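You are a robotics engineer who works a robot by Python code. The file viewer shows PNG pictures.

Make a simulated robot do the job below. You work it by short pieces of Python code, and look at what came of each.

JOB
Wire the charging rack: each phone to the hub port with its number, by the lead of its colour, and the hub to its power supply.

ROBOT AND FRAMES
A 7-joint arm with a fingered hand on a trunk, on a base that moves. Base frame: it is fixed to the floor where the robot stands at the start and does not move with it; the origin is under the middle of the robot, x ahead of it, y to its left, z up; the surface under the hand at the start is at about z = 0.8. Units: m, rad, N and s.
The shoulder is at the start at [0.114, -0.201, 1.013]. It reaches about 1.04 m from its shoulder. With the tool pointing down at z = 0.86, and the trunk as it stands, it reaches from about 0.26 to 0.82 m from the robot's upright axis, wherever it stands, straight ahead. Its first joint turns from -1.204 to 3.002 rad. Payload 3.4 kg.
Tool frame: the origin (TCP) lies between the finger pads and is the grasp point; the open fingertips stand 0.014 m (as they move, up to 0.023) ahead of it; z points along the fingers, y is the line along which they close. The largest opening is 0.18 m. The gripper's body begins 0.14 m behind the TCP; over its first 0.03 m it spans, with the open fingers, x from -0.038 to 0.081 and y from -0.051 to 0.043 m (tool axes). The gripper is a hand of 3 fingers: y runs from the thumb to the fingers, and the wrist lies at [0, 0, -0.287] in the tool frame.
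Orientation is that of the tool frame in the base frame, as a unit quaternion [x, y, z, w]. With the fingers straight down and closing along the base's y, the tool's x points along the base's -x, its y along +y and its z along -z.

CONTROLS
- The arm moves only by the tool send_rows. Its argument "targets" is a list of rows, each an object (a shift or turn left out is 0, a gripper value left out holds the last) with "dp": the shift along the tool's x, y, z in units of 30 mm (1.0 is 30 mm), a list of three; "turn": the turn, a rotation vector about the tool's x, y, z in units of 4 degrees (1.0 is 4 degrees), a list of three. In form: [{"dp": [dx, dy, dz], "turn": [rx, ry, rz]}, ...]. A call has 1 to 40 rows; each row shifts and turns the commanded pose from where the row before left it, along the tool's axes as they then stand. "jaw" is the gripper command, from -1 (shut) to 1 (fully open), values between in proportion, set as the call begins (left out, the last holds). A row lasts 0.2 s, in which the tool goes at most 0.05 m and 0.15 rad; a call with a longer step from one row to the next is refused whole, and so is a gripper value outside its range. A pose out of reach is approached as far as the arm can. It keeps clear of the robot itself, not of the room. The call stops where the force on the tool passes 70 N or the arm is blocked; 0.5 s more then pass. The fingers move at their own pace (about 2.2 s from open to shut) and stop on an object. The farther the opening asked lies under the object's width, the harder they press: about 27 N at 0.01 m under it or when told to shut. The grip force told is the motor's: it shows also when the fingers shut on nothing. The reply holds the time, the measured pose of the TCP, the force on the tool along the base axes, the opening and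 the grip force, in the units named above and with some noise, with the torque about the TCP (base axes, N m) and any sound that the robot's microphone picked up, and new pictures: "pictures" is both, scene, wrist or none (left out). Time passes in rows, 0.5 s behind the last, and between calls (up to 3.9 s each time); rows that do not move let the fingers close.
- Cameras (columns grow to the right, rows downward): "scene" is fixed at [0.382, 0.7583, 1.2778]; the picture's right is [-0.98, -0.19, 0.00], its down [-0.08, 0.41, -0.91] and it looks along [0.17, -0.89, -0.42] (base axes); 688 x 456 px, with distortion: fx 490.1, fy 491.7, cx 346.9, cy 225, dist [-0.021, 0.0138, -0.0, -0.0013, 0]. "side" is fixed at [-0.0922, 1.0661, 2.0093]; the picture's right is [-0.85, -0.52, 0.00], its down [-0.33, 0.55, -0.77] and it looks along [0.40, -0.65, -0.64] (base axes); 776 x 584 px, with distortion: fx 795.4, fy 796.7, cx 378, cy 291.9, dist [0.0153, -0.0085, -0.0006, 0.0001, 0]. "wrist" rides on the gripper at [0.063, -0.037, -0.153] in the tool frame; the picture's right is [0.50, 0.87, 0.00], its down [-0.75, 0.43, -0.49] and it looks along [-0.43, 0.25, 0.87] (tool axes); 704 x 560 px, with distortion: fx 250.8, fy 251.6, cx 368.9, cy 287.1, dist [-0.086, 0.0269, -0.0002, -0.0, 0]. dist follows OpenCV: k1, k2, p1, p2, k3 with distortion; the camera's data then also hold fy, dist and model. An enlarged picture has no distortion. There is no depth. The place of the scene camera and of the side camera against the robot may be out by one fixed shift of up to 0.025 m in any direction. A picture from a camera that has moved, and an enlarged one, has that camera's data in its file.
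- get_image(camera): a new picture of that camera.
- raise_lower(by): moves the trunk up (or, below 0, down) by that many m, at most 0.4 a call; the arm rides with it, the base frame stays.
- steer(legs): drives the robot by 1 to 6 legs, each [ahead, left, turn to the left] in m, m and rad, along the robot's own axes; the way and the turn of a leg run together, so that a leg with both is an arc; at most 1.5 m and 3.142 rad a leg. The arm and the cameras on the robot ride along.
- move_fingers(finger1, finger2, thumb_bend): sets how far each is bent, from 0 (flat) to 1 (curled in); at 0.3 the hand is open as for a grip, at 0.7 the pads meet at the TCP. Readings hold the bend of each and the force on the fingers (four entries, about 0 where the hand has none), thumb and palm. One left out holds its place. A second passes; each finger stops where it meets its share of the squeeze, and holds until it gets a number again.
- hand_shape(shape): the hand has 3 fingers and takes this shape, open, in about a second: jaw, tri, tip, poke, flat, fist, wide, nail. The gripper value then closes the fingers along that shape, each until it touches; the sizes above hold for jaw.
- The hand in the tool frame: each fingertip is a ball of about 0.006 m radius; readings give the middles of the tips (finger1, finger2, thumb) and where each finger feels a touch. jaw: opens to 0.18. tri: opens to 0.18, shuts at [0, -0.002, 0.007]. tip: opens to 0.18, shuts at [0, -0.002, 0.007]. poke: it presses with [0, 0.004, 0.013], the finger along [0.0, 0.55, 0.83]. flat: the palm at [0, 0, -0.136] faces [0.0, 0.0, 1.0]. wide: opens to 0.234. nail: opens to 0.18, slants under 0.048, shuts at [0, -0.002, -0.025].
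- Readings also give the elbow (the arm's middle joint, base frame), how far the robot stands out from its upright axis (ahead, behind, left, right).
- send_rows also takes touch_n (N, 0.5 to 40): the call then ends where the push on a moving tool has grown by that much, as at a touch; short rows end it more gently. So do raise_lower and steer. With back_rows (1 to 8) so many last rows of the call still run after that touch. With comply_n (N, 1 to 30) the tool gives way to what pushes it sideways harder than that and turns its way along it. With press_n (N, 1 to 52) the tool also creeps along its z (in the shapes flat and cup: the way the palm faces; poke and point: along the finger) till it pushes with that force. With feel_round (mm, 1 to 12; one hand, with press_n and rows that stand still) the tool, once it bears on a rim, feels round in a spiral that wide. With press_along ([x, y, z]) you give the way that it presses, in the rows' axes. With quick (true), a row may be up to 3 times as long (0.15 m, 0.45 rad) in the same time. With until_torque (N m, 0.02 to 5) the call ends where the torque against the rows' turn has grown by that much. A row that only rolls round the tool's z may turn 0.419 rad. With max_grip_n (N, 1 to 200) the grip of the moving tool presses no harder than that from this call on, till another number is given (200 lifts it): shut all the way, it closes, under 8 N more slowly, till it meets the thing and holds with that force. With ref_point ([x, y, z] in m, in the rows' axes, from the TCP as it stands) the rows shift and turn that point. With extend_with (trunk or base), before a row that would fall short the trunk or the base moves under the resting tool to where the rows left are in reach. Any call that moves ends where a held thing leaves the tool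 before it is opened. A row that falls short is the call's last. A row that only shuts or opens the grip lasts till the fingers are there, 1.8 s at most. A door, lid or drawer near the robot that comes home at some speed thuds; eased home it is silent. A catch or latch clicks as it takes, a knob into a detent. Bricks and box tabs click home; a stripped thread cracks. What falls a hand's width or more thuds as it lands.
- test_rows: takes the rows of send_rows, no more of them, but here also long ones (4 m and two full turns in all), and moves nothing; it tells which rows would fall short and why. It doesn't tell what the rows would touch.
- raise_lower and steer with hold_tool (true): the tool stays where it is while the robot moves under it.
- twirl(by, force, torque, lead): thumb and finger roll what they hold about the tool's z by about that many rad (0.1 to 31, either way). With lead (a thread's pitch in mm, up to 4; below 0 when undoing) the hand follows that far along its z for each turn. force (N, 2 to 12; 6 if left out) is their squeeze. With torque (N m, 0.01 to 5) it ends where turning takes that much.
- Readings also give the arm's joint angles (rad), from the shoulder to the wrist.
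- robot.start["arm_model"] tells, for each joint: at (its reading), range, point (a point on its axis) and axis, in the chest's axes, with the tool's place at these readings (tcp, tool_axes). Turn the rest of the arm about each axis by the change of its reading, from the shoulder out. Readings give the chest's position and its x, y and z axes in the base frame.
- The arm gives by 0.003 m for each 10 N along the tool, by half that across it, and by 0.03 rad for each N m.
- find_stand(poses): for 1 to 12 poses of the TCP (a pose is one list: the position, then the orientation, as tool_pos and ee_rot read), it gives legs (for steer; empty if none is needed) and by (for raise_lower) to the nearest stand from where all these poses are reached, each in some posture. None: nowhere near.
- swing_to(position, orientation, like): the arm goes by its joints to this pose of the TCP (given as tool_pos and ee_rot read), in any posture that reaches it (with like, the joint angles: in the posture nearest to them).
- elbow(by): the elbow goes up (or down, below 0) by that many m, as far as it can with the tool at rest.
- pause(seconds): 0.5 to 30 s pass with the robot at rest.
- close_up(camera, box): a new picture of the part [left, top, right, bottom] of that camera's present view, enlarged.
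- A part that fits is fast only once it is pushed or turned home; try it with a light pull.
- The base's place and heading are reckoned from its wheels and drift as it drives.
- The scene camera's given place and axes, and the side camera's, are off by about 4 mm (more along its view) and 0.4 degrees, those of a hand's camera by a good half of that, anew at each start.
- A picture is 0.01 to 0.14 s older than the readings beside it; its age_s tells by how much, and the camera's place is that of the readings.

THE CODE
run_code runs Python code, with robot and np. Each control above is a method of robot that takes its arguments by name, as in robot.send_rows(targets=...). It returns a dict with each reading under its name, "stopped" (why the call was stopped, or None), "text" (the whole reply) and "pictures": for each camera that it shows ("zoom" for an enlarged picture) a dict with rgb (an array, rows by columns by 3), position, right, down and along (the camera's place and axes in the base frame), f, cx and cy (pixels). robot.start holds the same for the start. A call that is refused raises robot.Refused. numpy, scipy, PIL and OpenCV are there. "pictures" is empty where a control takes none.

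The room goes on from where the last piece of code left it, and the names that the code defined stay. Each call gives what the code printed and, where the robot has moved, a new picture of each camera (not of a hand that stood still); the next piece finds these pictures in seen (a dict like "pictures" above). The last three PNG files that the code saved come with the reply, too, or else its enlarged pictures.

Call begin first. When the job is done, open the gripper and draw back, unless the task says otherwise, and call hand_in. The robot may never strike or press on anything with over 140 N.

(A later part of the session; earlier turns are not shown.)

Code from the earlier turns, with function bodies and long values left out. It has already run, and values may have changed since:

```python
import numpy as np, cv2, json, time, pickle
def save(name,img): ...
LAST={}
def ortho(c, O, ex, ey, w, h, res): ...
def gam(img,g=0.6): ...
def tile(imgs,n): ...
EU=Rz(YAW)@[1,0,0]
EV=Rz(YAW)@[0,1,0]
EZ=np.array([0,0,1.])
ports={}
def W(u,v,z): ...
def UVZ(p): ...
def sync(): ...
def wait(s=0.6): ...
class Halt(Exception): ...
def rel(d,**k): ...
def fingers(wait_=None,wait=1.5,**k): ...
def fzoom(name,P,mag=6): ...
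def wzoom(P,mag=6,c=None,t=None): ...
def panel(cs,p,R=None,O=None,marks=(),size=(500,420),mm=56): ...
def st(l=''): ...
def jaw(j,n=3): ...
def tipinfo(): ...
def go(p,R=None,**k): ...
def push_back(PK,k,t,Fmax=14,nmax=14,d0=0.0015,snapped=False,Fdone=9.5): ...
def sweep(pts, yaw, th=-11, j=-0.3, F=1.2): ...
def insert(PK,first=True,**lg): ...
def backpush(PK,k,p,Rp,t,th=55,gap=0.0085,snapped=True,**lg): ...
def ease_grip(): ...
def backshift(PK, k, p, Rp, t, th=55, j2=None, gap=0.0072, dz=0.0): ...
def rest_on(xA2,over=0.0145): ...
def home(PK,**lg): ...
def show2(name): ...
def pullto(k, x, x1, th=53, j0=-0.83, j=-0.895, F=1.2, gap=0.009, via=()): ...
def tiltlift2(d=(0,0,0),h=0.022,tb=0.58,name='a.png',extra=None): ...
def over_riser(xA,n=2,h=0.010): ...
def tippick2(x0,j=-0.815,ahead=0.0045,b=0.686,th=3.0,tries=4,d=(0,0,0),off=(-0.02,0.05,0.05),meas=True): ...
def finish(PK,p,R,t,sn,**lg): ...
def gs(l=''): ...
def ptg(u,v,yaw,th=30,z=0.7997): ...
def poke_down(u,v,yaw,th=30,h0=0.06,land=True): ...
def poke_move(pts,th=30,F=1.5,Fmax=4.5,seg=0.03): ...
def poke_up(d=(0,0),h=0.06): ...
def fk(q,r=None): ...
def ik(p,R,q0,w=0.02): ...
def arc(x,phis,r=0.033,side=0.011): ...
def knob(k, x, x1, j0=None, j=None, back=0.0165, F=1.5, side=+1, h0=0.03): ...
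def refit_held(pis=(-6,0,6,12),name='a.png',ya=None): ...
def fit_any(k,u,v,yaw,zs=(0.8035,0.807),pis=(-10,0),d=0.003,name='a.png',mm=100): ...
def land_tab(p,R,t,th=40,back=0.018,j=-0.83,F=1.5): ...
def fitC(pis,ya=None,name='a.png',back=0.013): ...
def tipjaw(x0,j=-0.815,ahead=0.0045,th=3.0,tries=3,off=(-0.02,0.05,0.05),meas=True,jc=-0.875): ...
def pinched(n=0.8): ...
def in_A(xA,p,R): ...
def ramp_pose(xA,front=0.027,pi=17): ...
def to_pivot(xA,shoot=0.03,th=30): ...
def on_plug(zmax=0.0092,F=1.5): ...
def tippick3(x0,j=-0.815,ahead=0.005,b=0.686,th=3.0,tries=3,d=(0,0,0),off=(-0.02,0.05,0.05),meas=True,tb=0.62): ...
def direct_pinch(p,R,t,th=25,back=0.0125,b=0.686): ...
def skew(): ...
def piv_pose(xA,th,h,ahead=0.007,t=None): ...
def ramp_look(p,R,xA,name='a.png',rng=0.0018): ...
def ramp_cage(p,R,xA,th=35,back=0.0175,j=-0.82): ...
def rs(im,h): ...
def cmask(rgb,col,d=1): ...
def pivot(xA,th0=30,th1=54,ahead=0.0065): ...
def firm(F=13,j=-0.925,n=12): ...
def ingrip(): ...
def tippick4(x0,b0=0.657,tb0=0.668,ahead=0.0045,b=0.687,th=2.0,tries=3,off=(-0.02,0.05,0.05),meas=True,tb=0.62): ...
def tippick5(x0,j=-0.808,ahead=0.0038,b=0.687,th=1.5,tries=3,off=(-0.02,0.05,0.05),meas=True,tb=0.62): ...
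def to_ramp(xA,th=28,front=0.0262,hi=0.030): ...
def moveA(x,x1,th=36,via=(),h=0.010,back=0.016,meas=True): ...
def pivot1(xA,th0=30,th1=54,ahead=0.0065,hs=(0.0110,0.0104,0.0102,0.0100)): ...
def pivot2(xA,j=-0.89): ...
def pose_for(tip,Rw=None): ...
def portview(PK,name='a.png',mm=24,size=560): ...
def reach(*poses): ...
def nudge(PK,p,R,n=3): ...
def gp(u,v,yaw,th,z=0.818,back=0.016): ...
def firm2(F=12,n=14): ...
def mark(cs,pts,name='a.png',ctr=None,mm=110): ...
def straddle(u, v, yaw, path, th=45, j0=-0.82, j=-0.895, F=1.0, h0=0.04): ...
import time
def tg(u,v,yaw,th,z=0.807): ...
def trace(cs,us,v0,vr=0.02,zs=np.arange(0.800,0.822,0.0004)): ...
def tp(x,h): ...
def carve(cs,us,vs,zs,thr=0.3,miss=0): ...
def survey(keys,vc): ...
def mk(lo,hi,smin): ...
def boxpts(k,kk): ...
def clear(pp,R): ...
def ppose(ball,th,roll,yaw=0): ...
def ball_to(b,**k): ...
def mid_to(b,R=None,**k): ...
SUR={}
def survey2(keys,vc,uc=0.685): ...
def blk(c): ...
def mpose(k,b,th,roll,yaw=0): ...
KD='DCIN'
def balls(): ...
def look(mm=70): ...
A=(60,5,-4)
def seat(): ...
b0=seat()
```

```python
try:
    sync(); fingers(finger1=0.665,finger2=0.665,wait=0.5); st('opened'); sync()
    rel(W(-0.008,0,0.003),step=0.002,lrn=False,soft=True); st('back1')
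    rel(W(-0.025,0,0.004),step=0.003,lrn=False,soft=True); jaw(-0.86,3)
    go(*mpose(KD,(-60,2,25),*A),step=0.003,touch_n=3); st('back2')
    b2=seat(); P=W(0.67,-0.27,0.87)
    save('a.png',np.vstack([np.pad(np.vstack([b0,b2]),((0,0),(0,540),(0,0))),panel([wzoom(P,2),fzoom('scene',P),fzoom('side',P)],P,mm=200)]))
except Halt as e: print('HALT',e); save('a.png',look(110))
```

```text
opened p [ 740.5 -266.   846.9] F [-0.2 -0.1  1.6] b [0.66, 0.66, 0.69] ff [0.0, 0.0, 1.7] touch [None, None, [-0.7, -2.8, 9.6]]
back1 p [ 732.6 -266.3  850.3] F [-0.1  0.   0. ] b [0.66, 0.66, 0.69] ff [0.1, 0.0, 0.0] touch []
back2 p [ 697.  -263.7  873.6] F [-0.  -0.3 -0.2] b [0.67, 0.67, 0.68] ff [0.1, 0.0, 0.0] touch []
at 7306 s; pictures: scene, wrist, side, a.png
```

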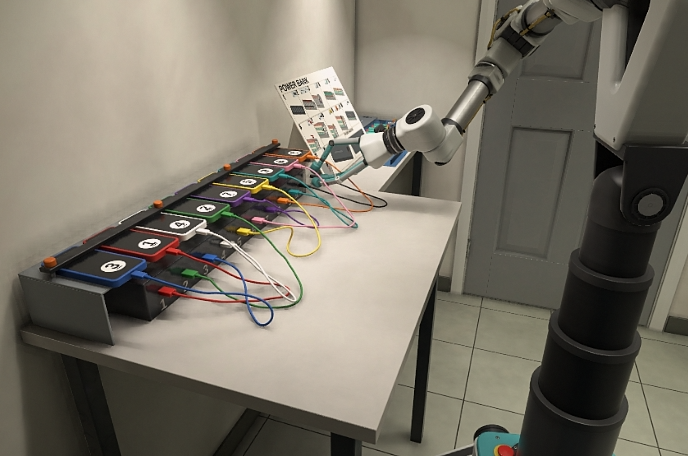

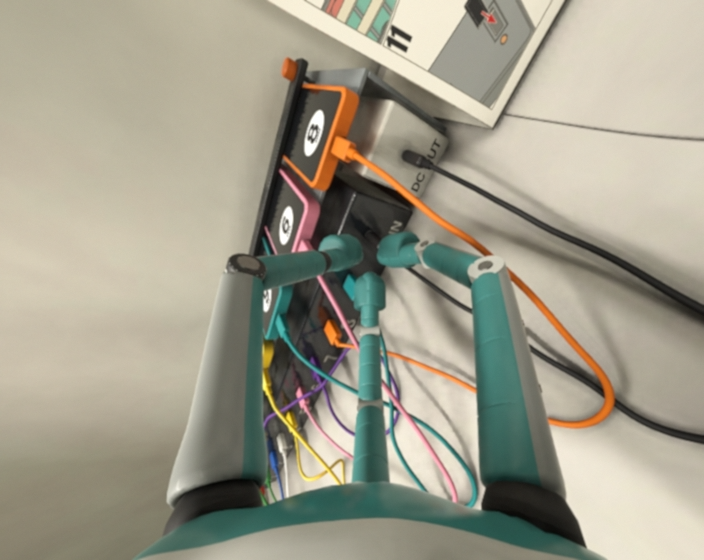

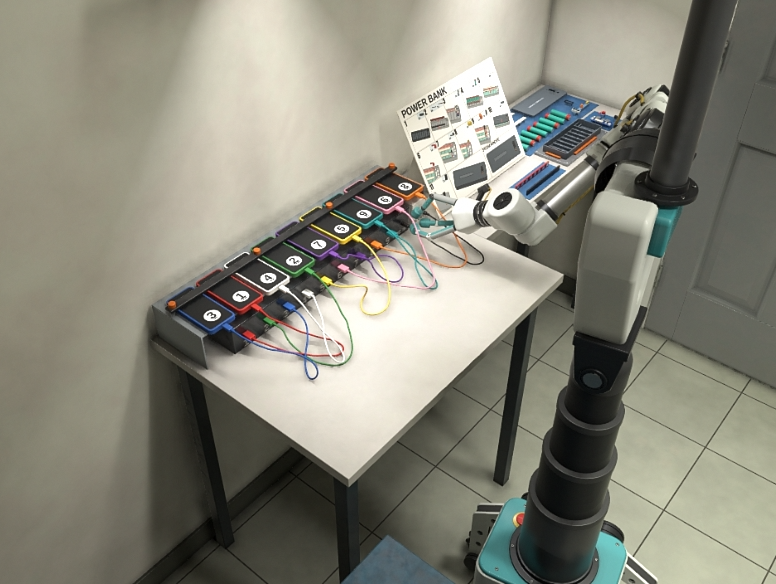

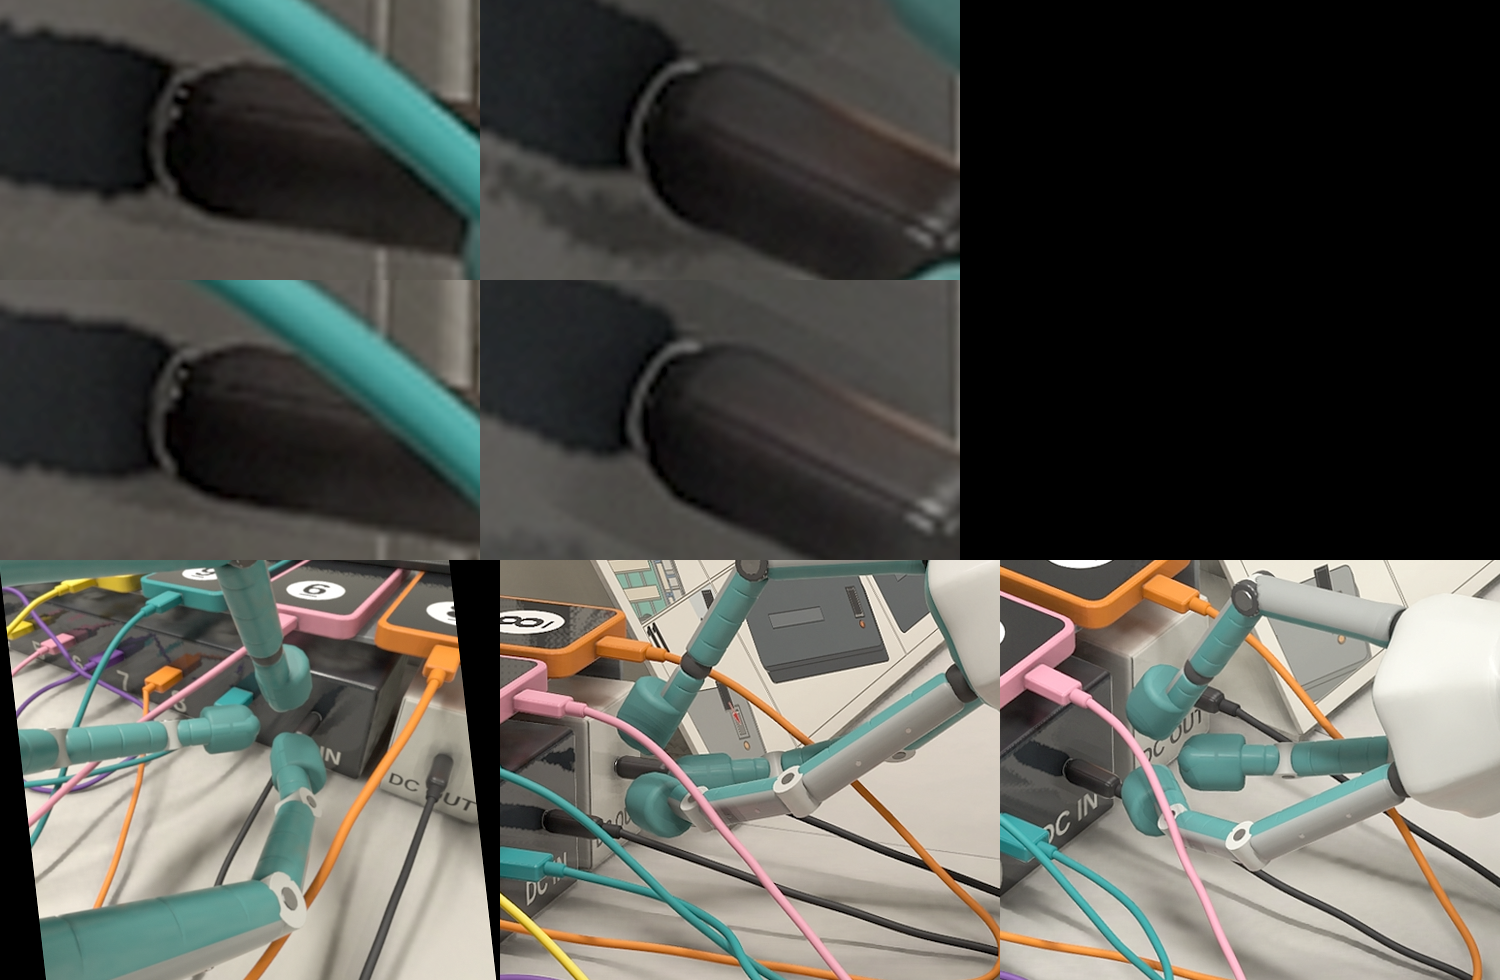

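```python
try:
    go(*mpose(KD,(-66,-5,50),*A),step=0.003,touch_n=3,w=0); go(*mpose(KD,(-66,-5,110),*A),step=0.006,touch_n=3,w=0)
    jaw(-0.78); go(*tg(0.68,-0.18,0,15,0.97),w=0)
    for g,vc in [(['orange','DCIN','pink'],-0.255),(['DCOUT'],-0.195),(['H9','teal'],-0.19),(['H8'],-0.12),(['H7','yellow'],-0.135)]: survey(g,vc)
    go(*tg(0.685,-0.13,0,5,0.965),w=0.8); P=ports['DCOUT']; zc=wzoom(P-0.005*EU,6); i1=gam(ortho(zc,P-0.004*EU,-EV,EU,0.024,0.024,0.00008),0.6)[:300,:300]
    save('a.png',tile([SUR[k] for k in ('yellow','H7','H8','teal','H9','pink','DCIN','DCOUT','orange')]+[i1],5))
except Halt as e: print('HALT',e); save('a.png',look(110))
```

```text
at 7326 s; pictures: scene, wrist, side, a.png
```

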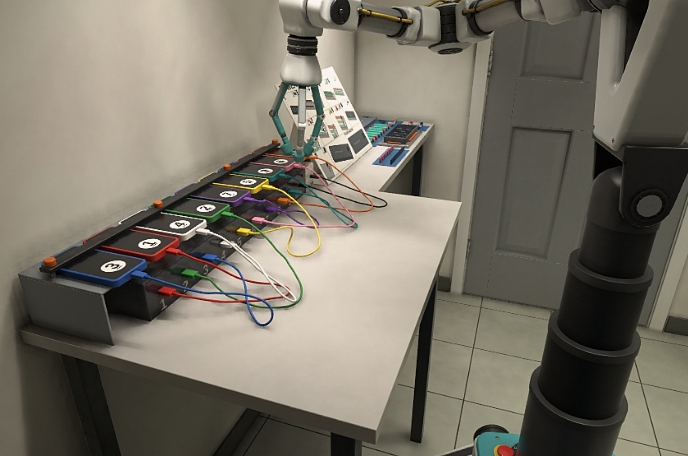

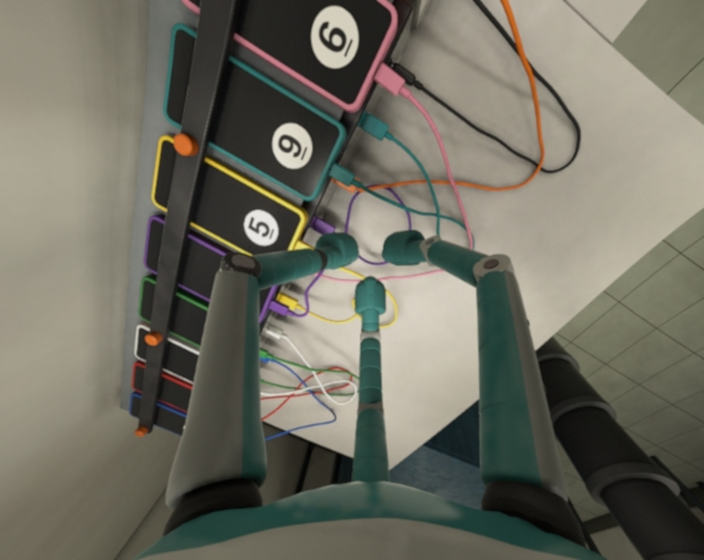

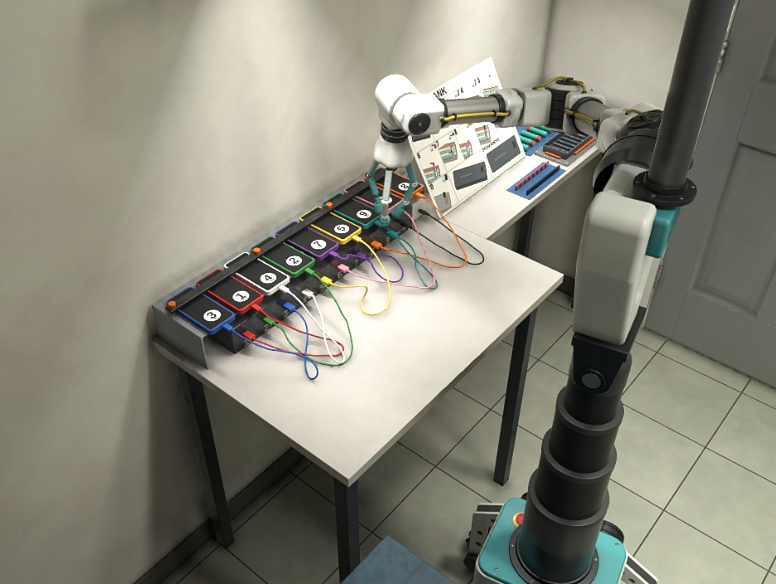

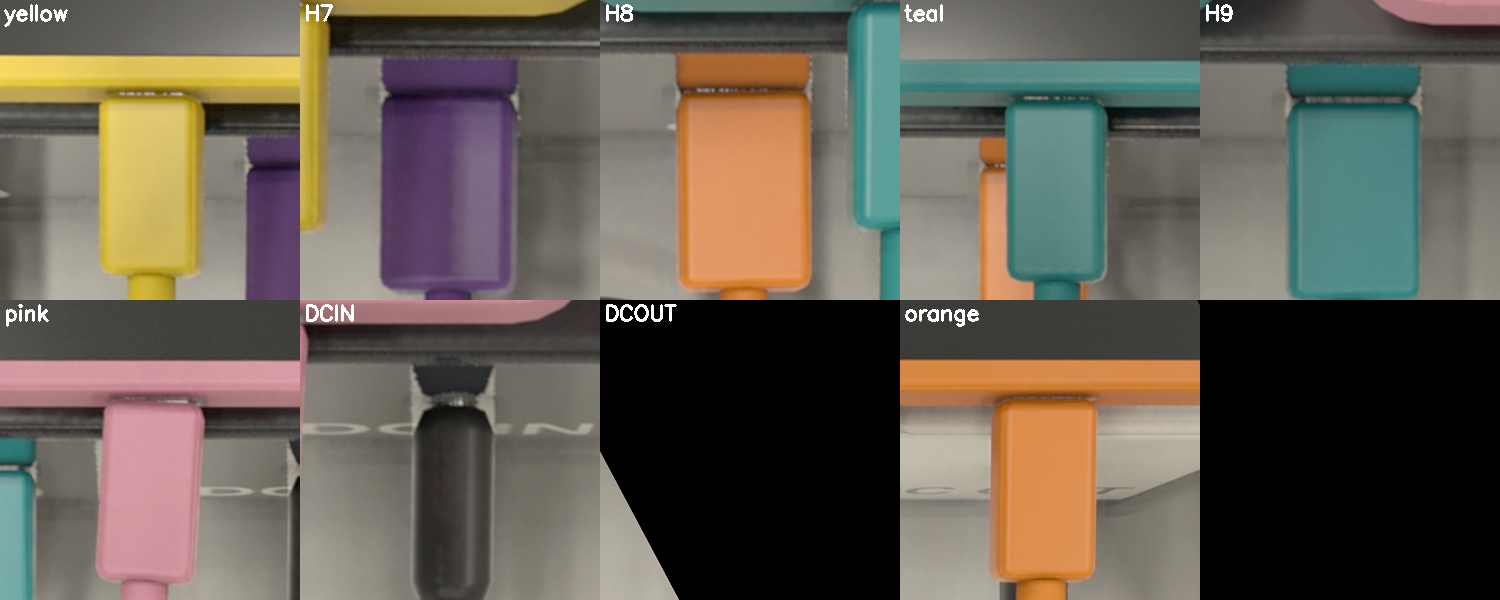

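```python
try:
    go(*tg(0.665,-0.172,35,5,0.965),w=0.8); ims=[]
    for k in ('DCIN','DCOUT'):
        P=ports[k]; zc=wzoom(P-0.005*EU,6); ims.append(gam(ortho(zc,P-0.004*EU,-EV,EU,0.024,0.024,0.00006),0.7)[:400,:400])
    save('a.png',np.hstack(ims))
    pf=tg(0.55,0.02,0,5,1.02); print(reach(tg(0.64,-0.05,0,5,1.02),pf))
    go(*tg(0.64,-0.05,0,5,1.02),w=0); go(*pf); jaw(1.0,14); st('clear')
except Halt as e: print('HALT',e)
P=W(0.72,0.0,0.86)
save('t.png',np.vstack([cv2.resize(fzoom('side',W(0.72,0.17,0.85),3.2)['rgb'],(776,584)),cv2.resize(fzoom('side',W(0.72,-0.17,0.85),3.4)['rgb'],(776,584))]))
```

```text
every row is in reach
clear p [ 555.7   20.8 1027.1] F [-0.1  0.1 -0.1] b [0.3, 0.3, 0.3] ff [0.0, 0.0, 0.0] touch []
at 7339 s; pictures: scene, wrist, side, a.png, t.png
```

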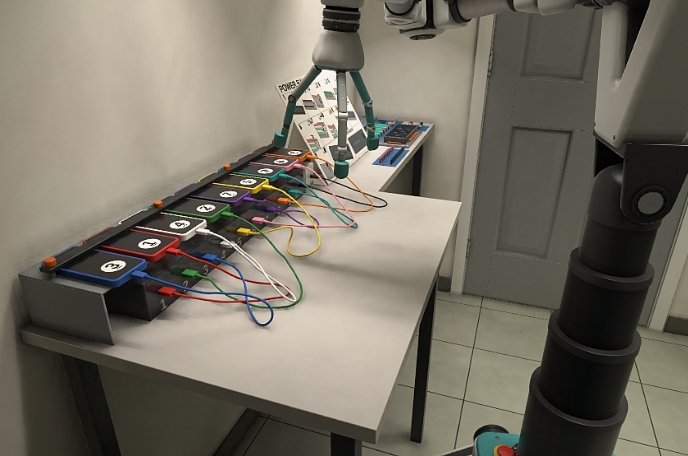

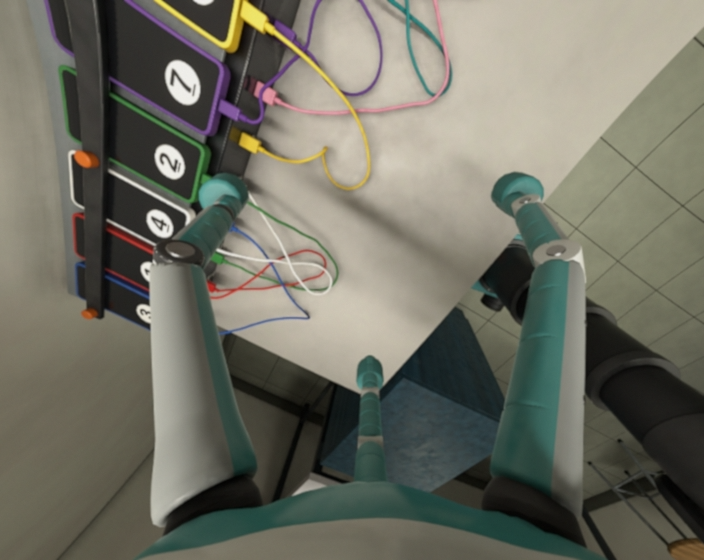

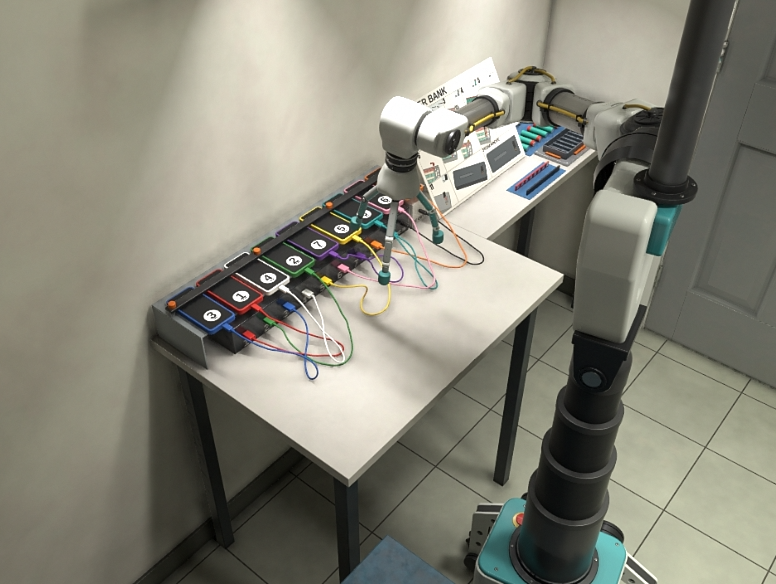

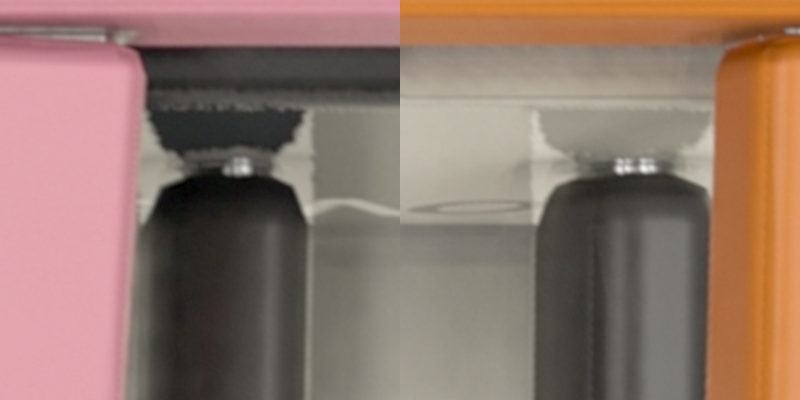

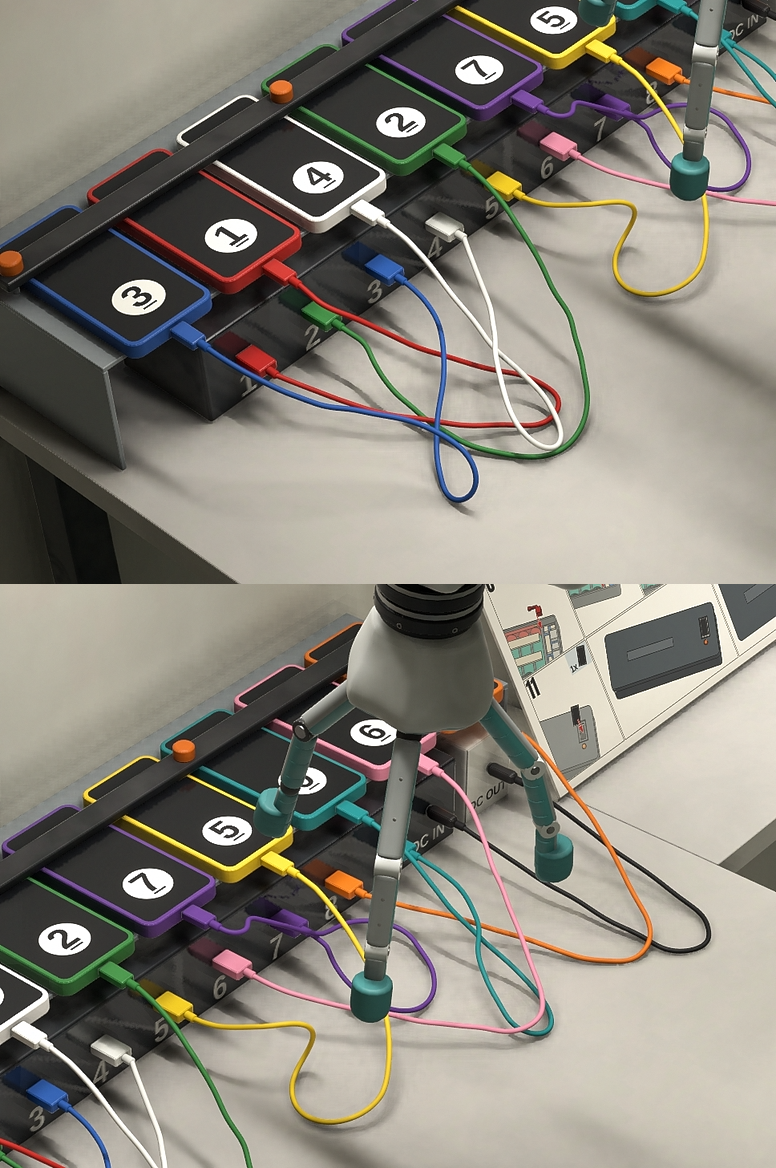

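```python
go(*tg(0.54,0.16,0,5,1.03)); wait(5)
a=robot.start['pictures']['scene']['rgb']; b=robot.get_image(camera='scene')['pictures']['scene']['rgb']
a2=robot.start['pictures']['side']['rgb']; b2=robot.get_image(camera='side')['pictures']['side']['rgb']
save('a.png',np.vstack([np.hstack([a,b]),np.hstack([a2[40:500,60:748],b2[40:500,60:748]])])); print(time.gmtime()[3:5])
```

```text
(9, 3)
at 7347 s; pictures: scene, wrist, side, a.png
```

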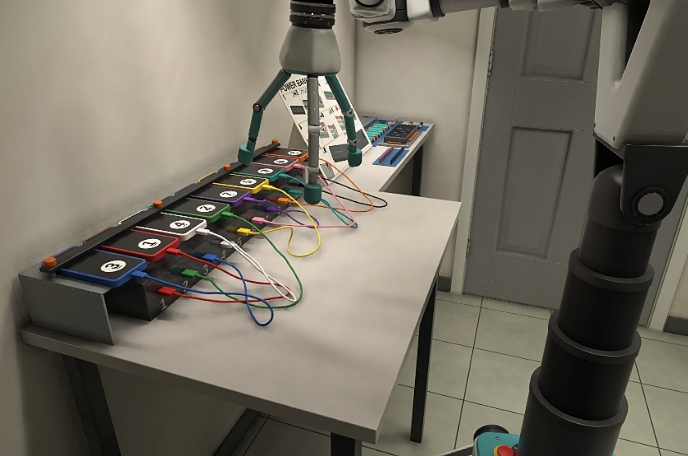

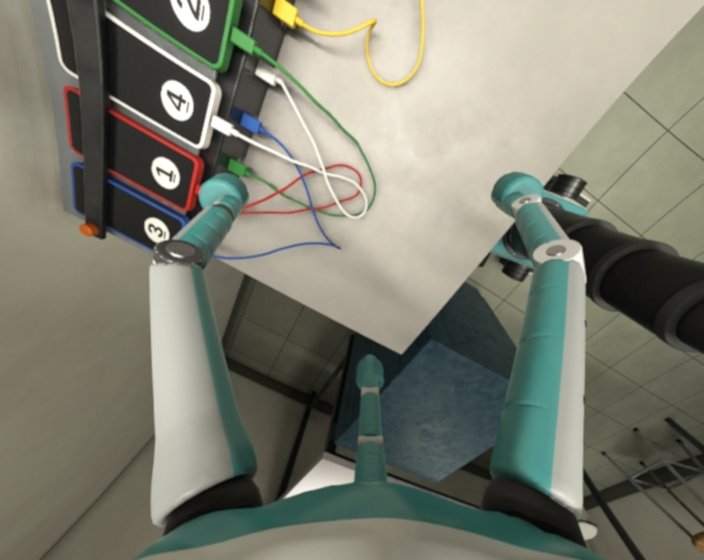

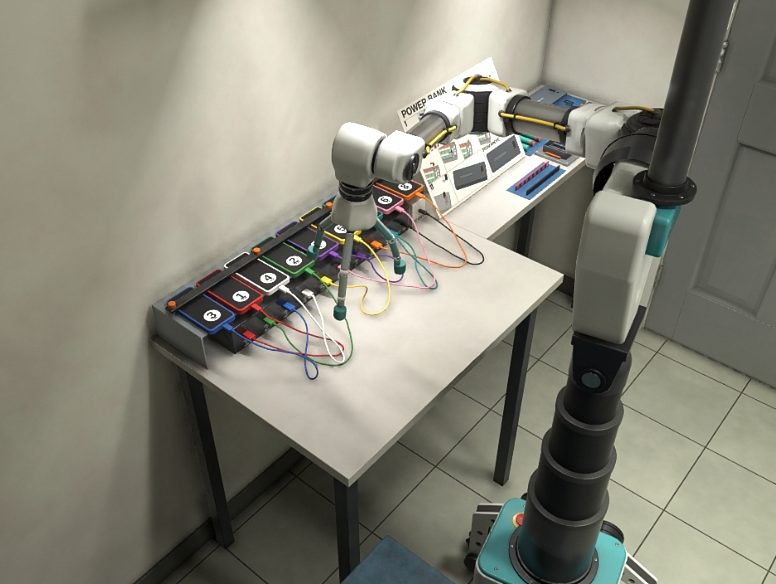

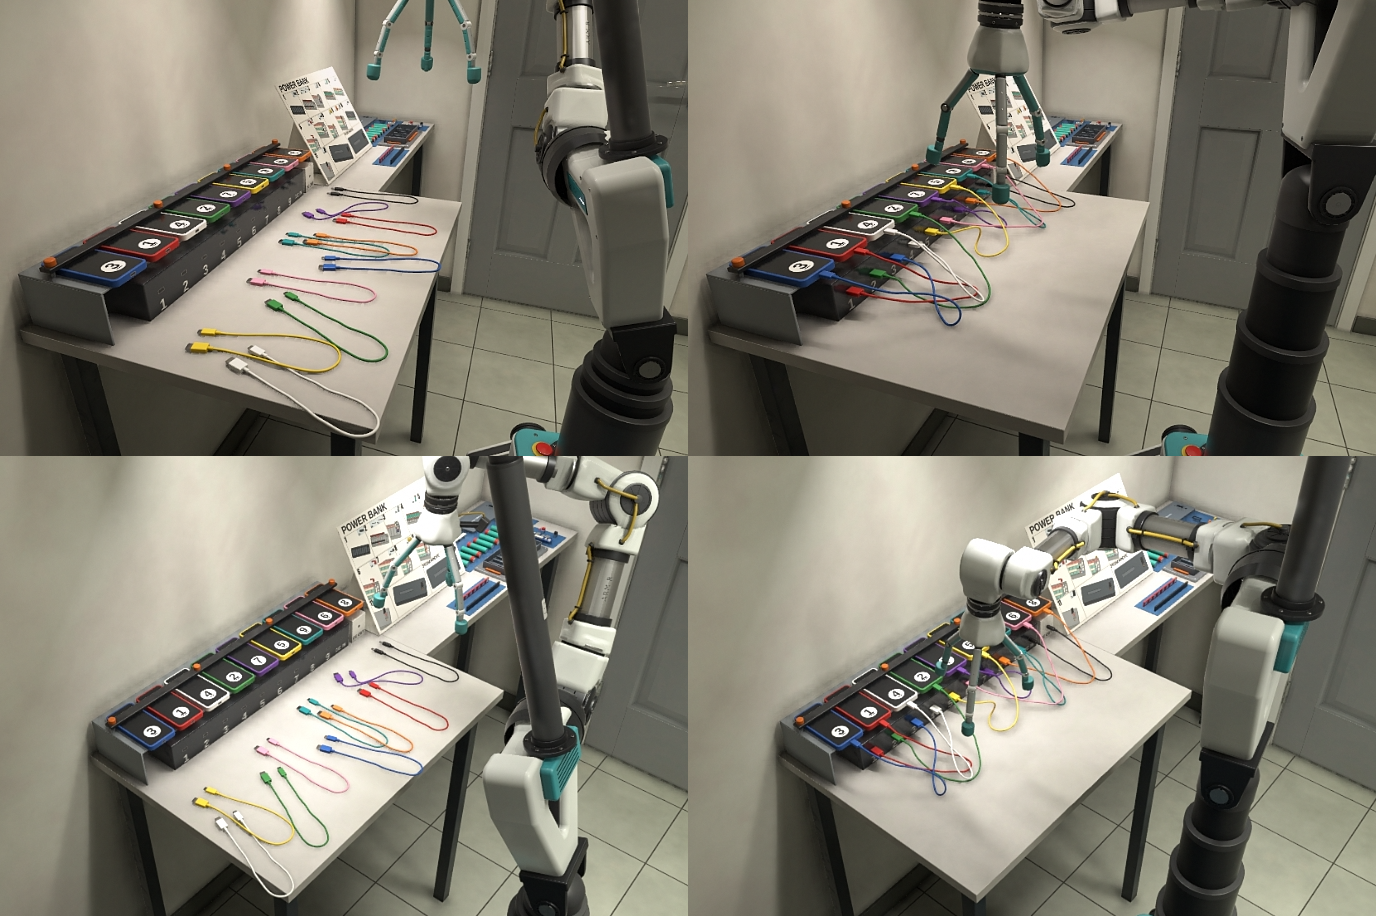

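Request:
hand_in()

```text
Handed in.
```

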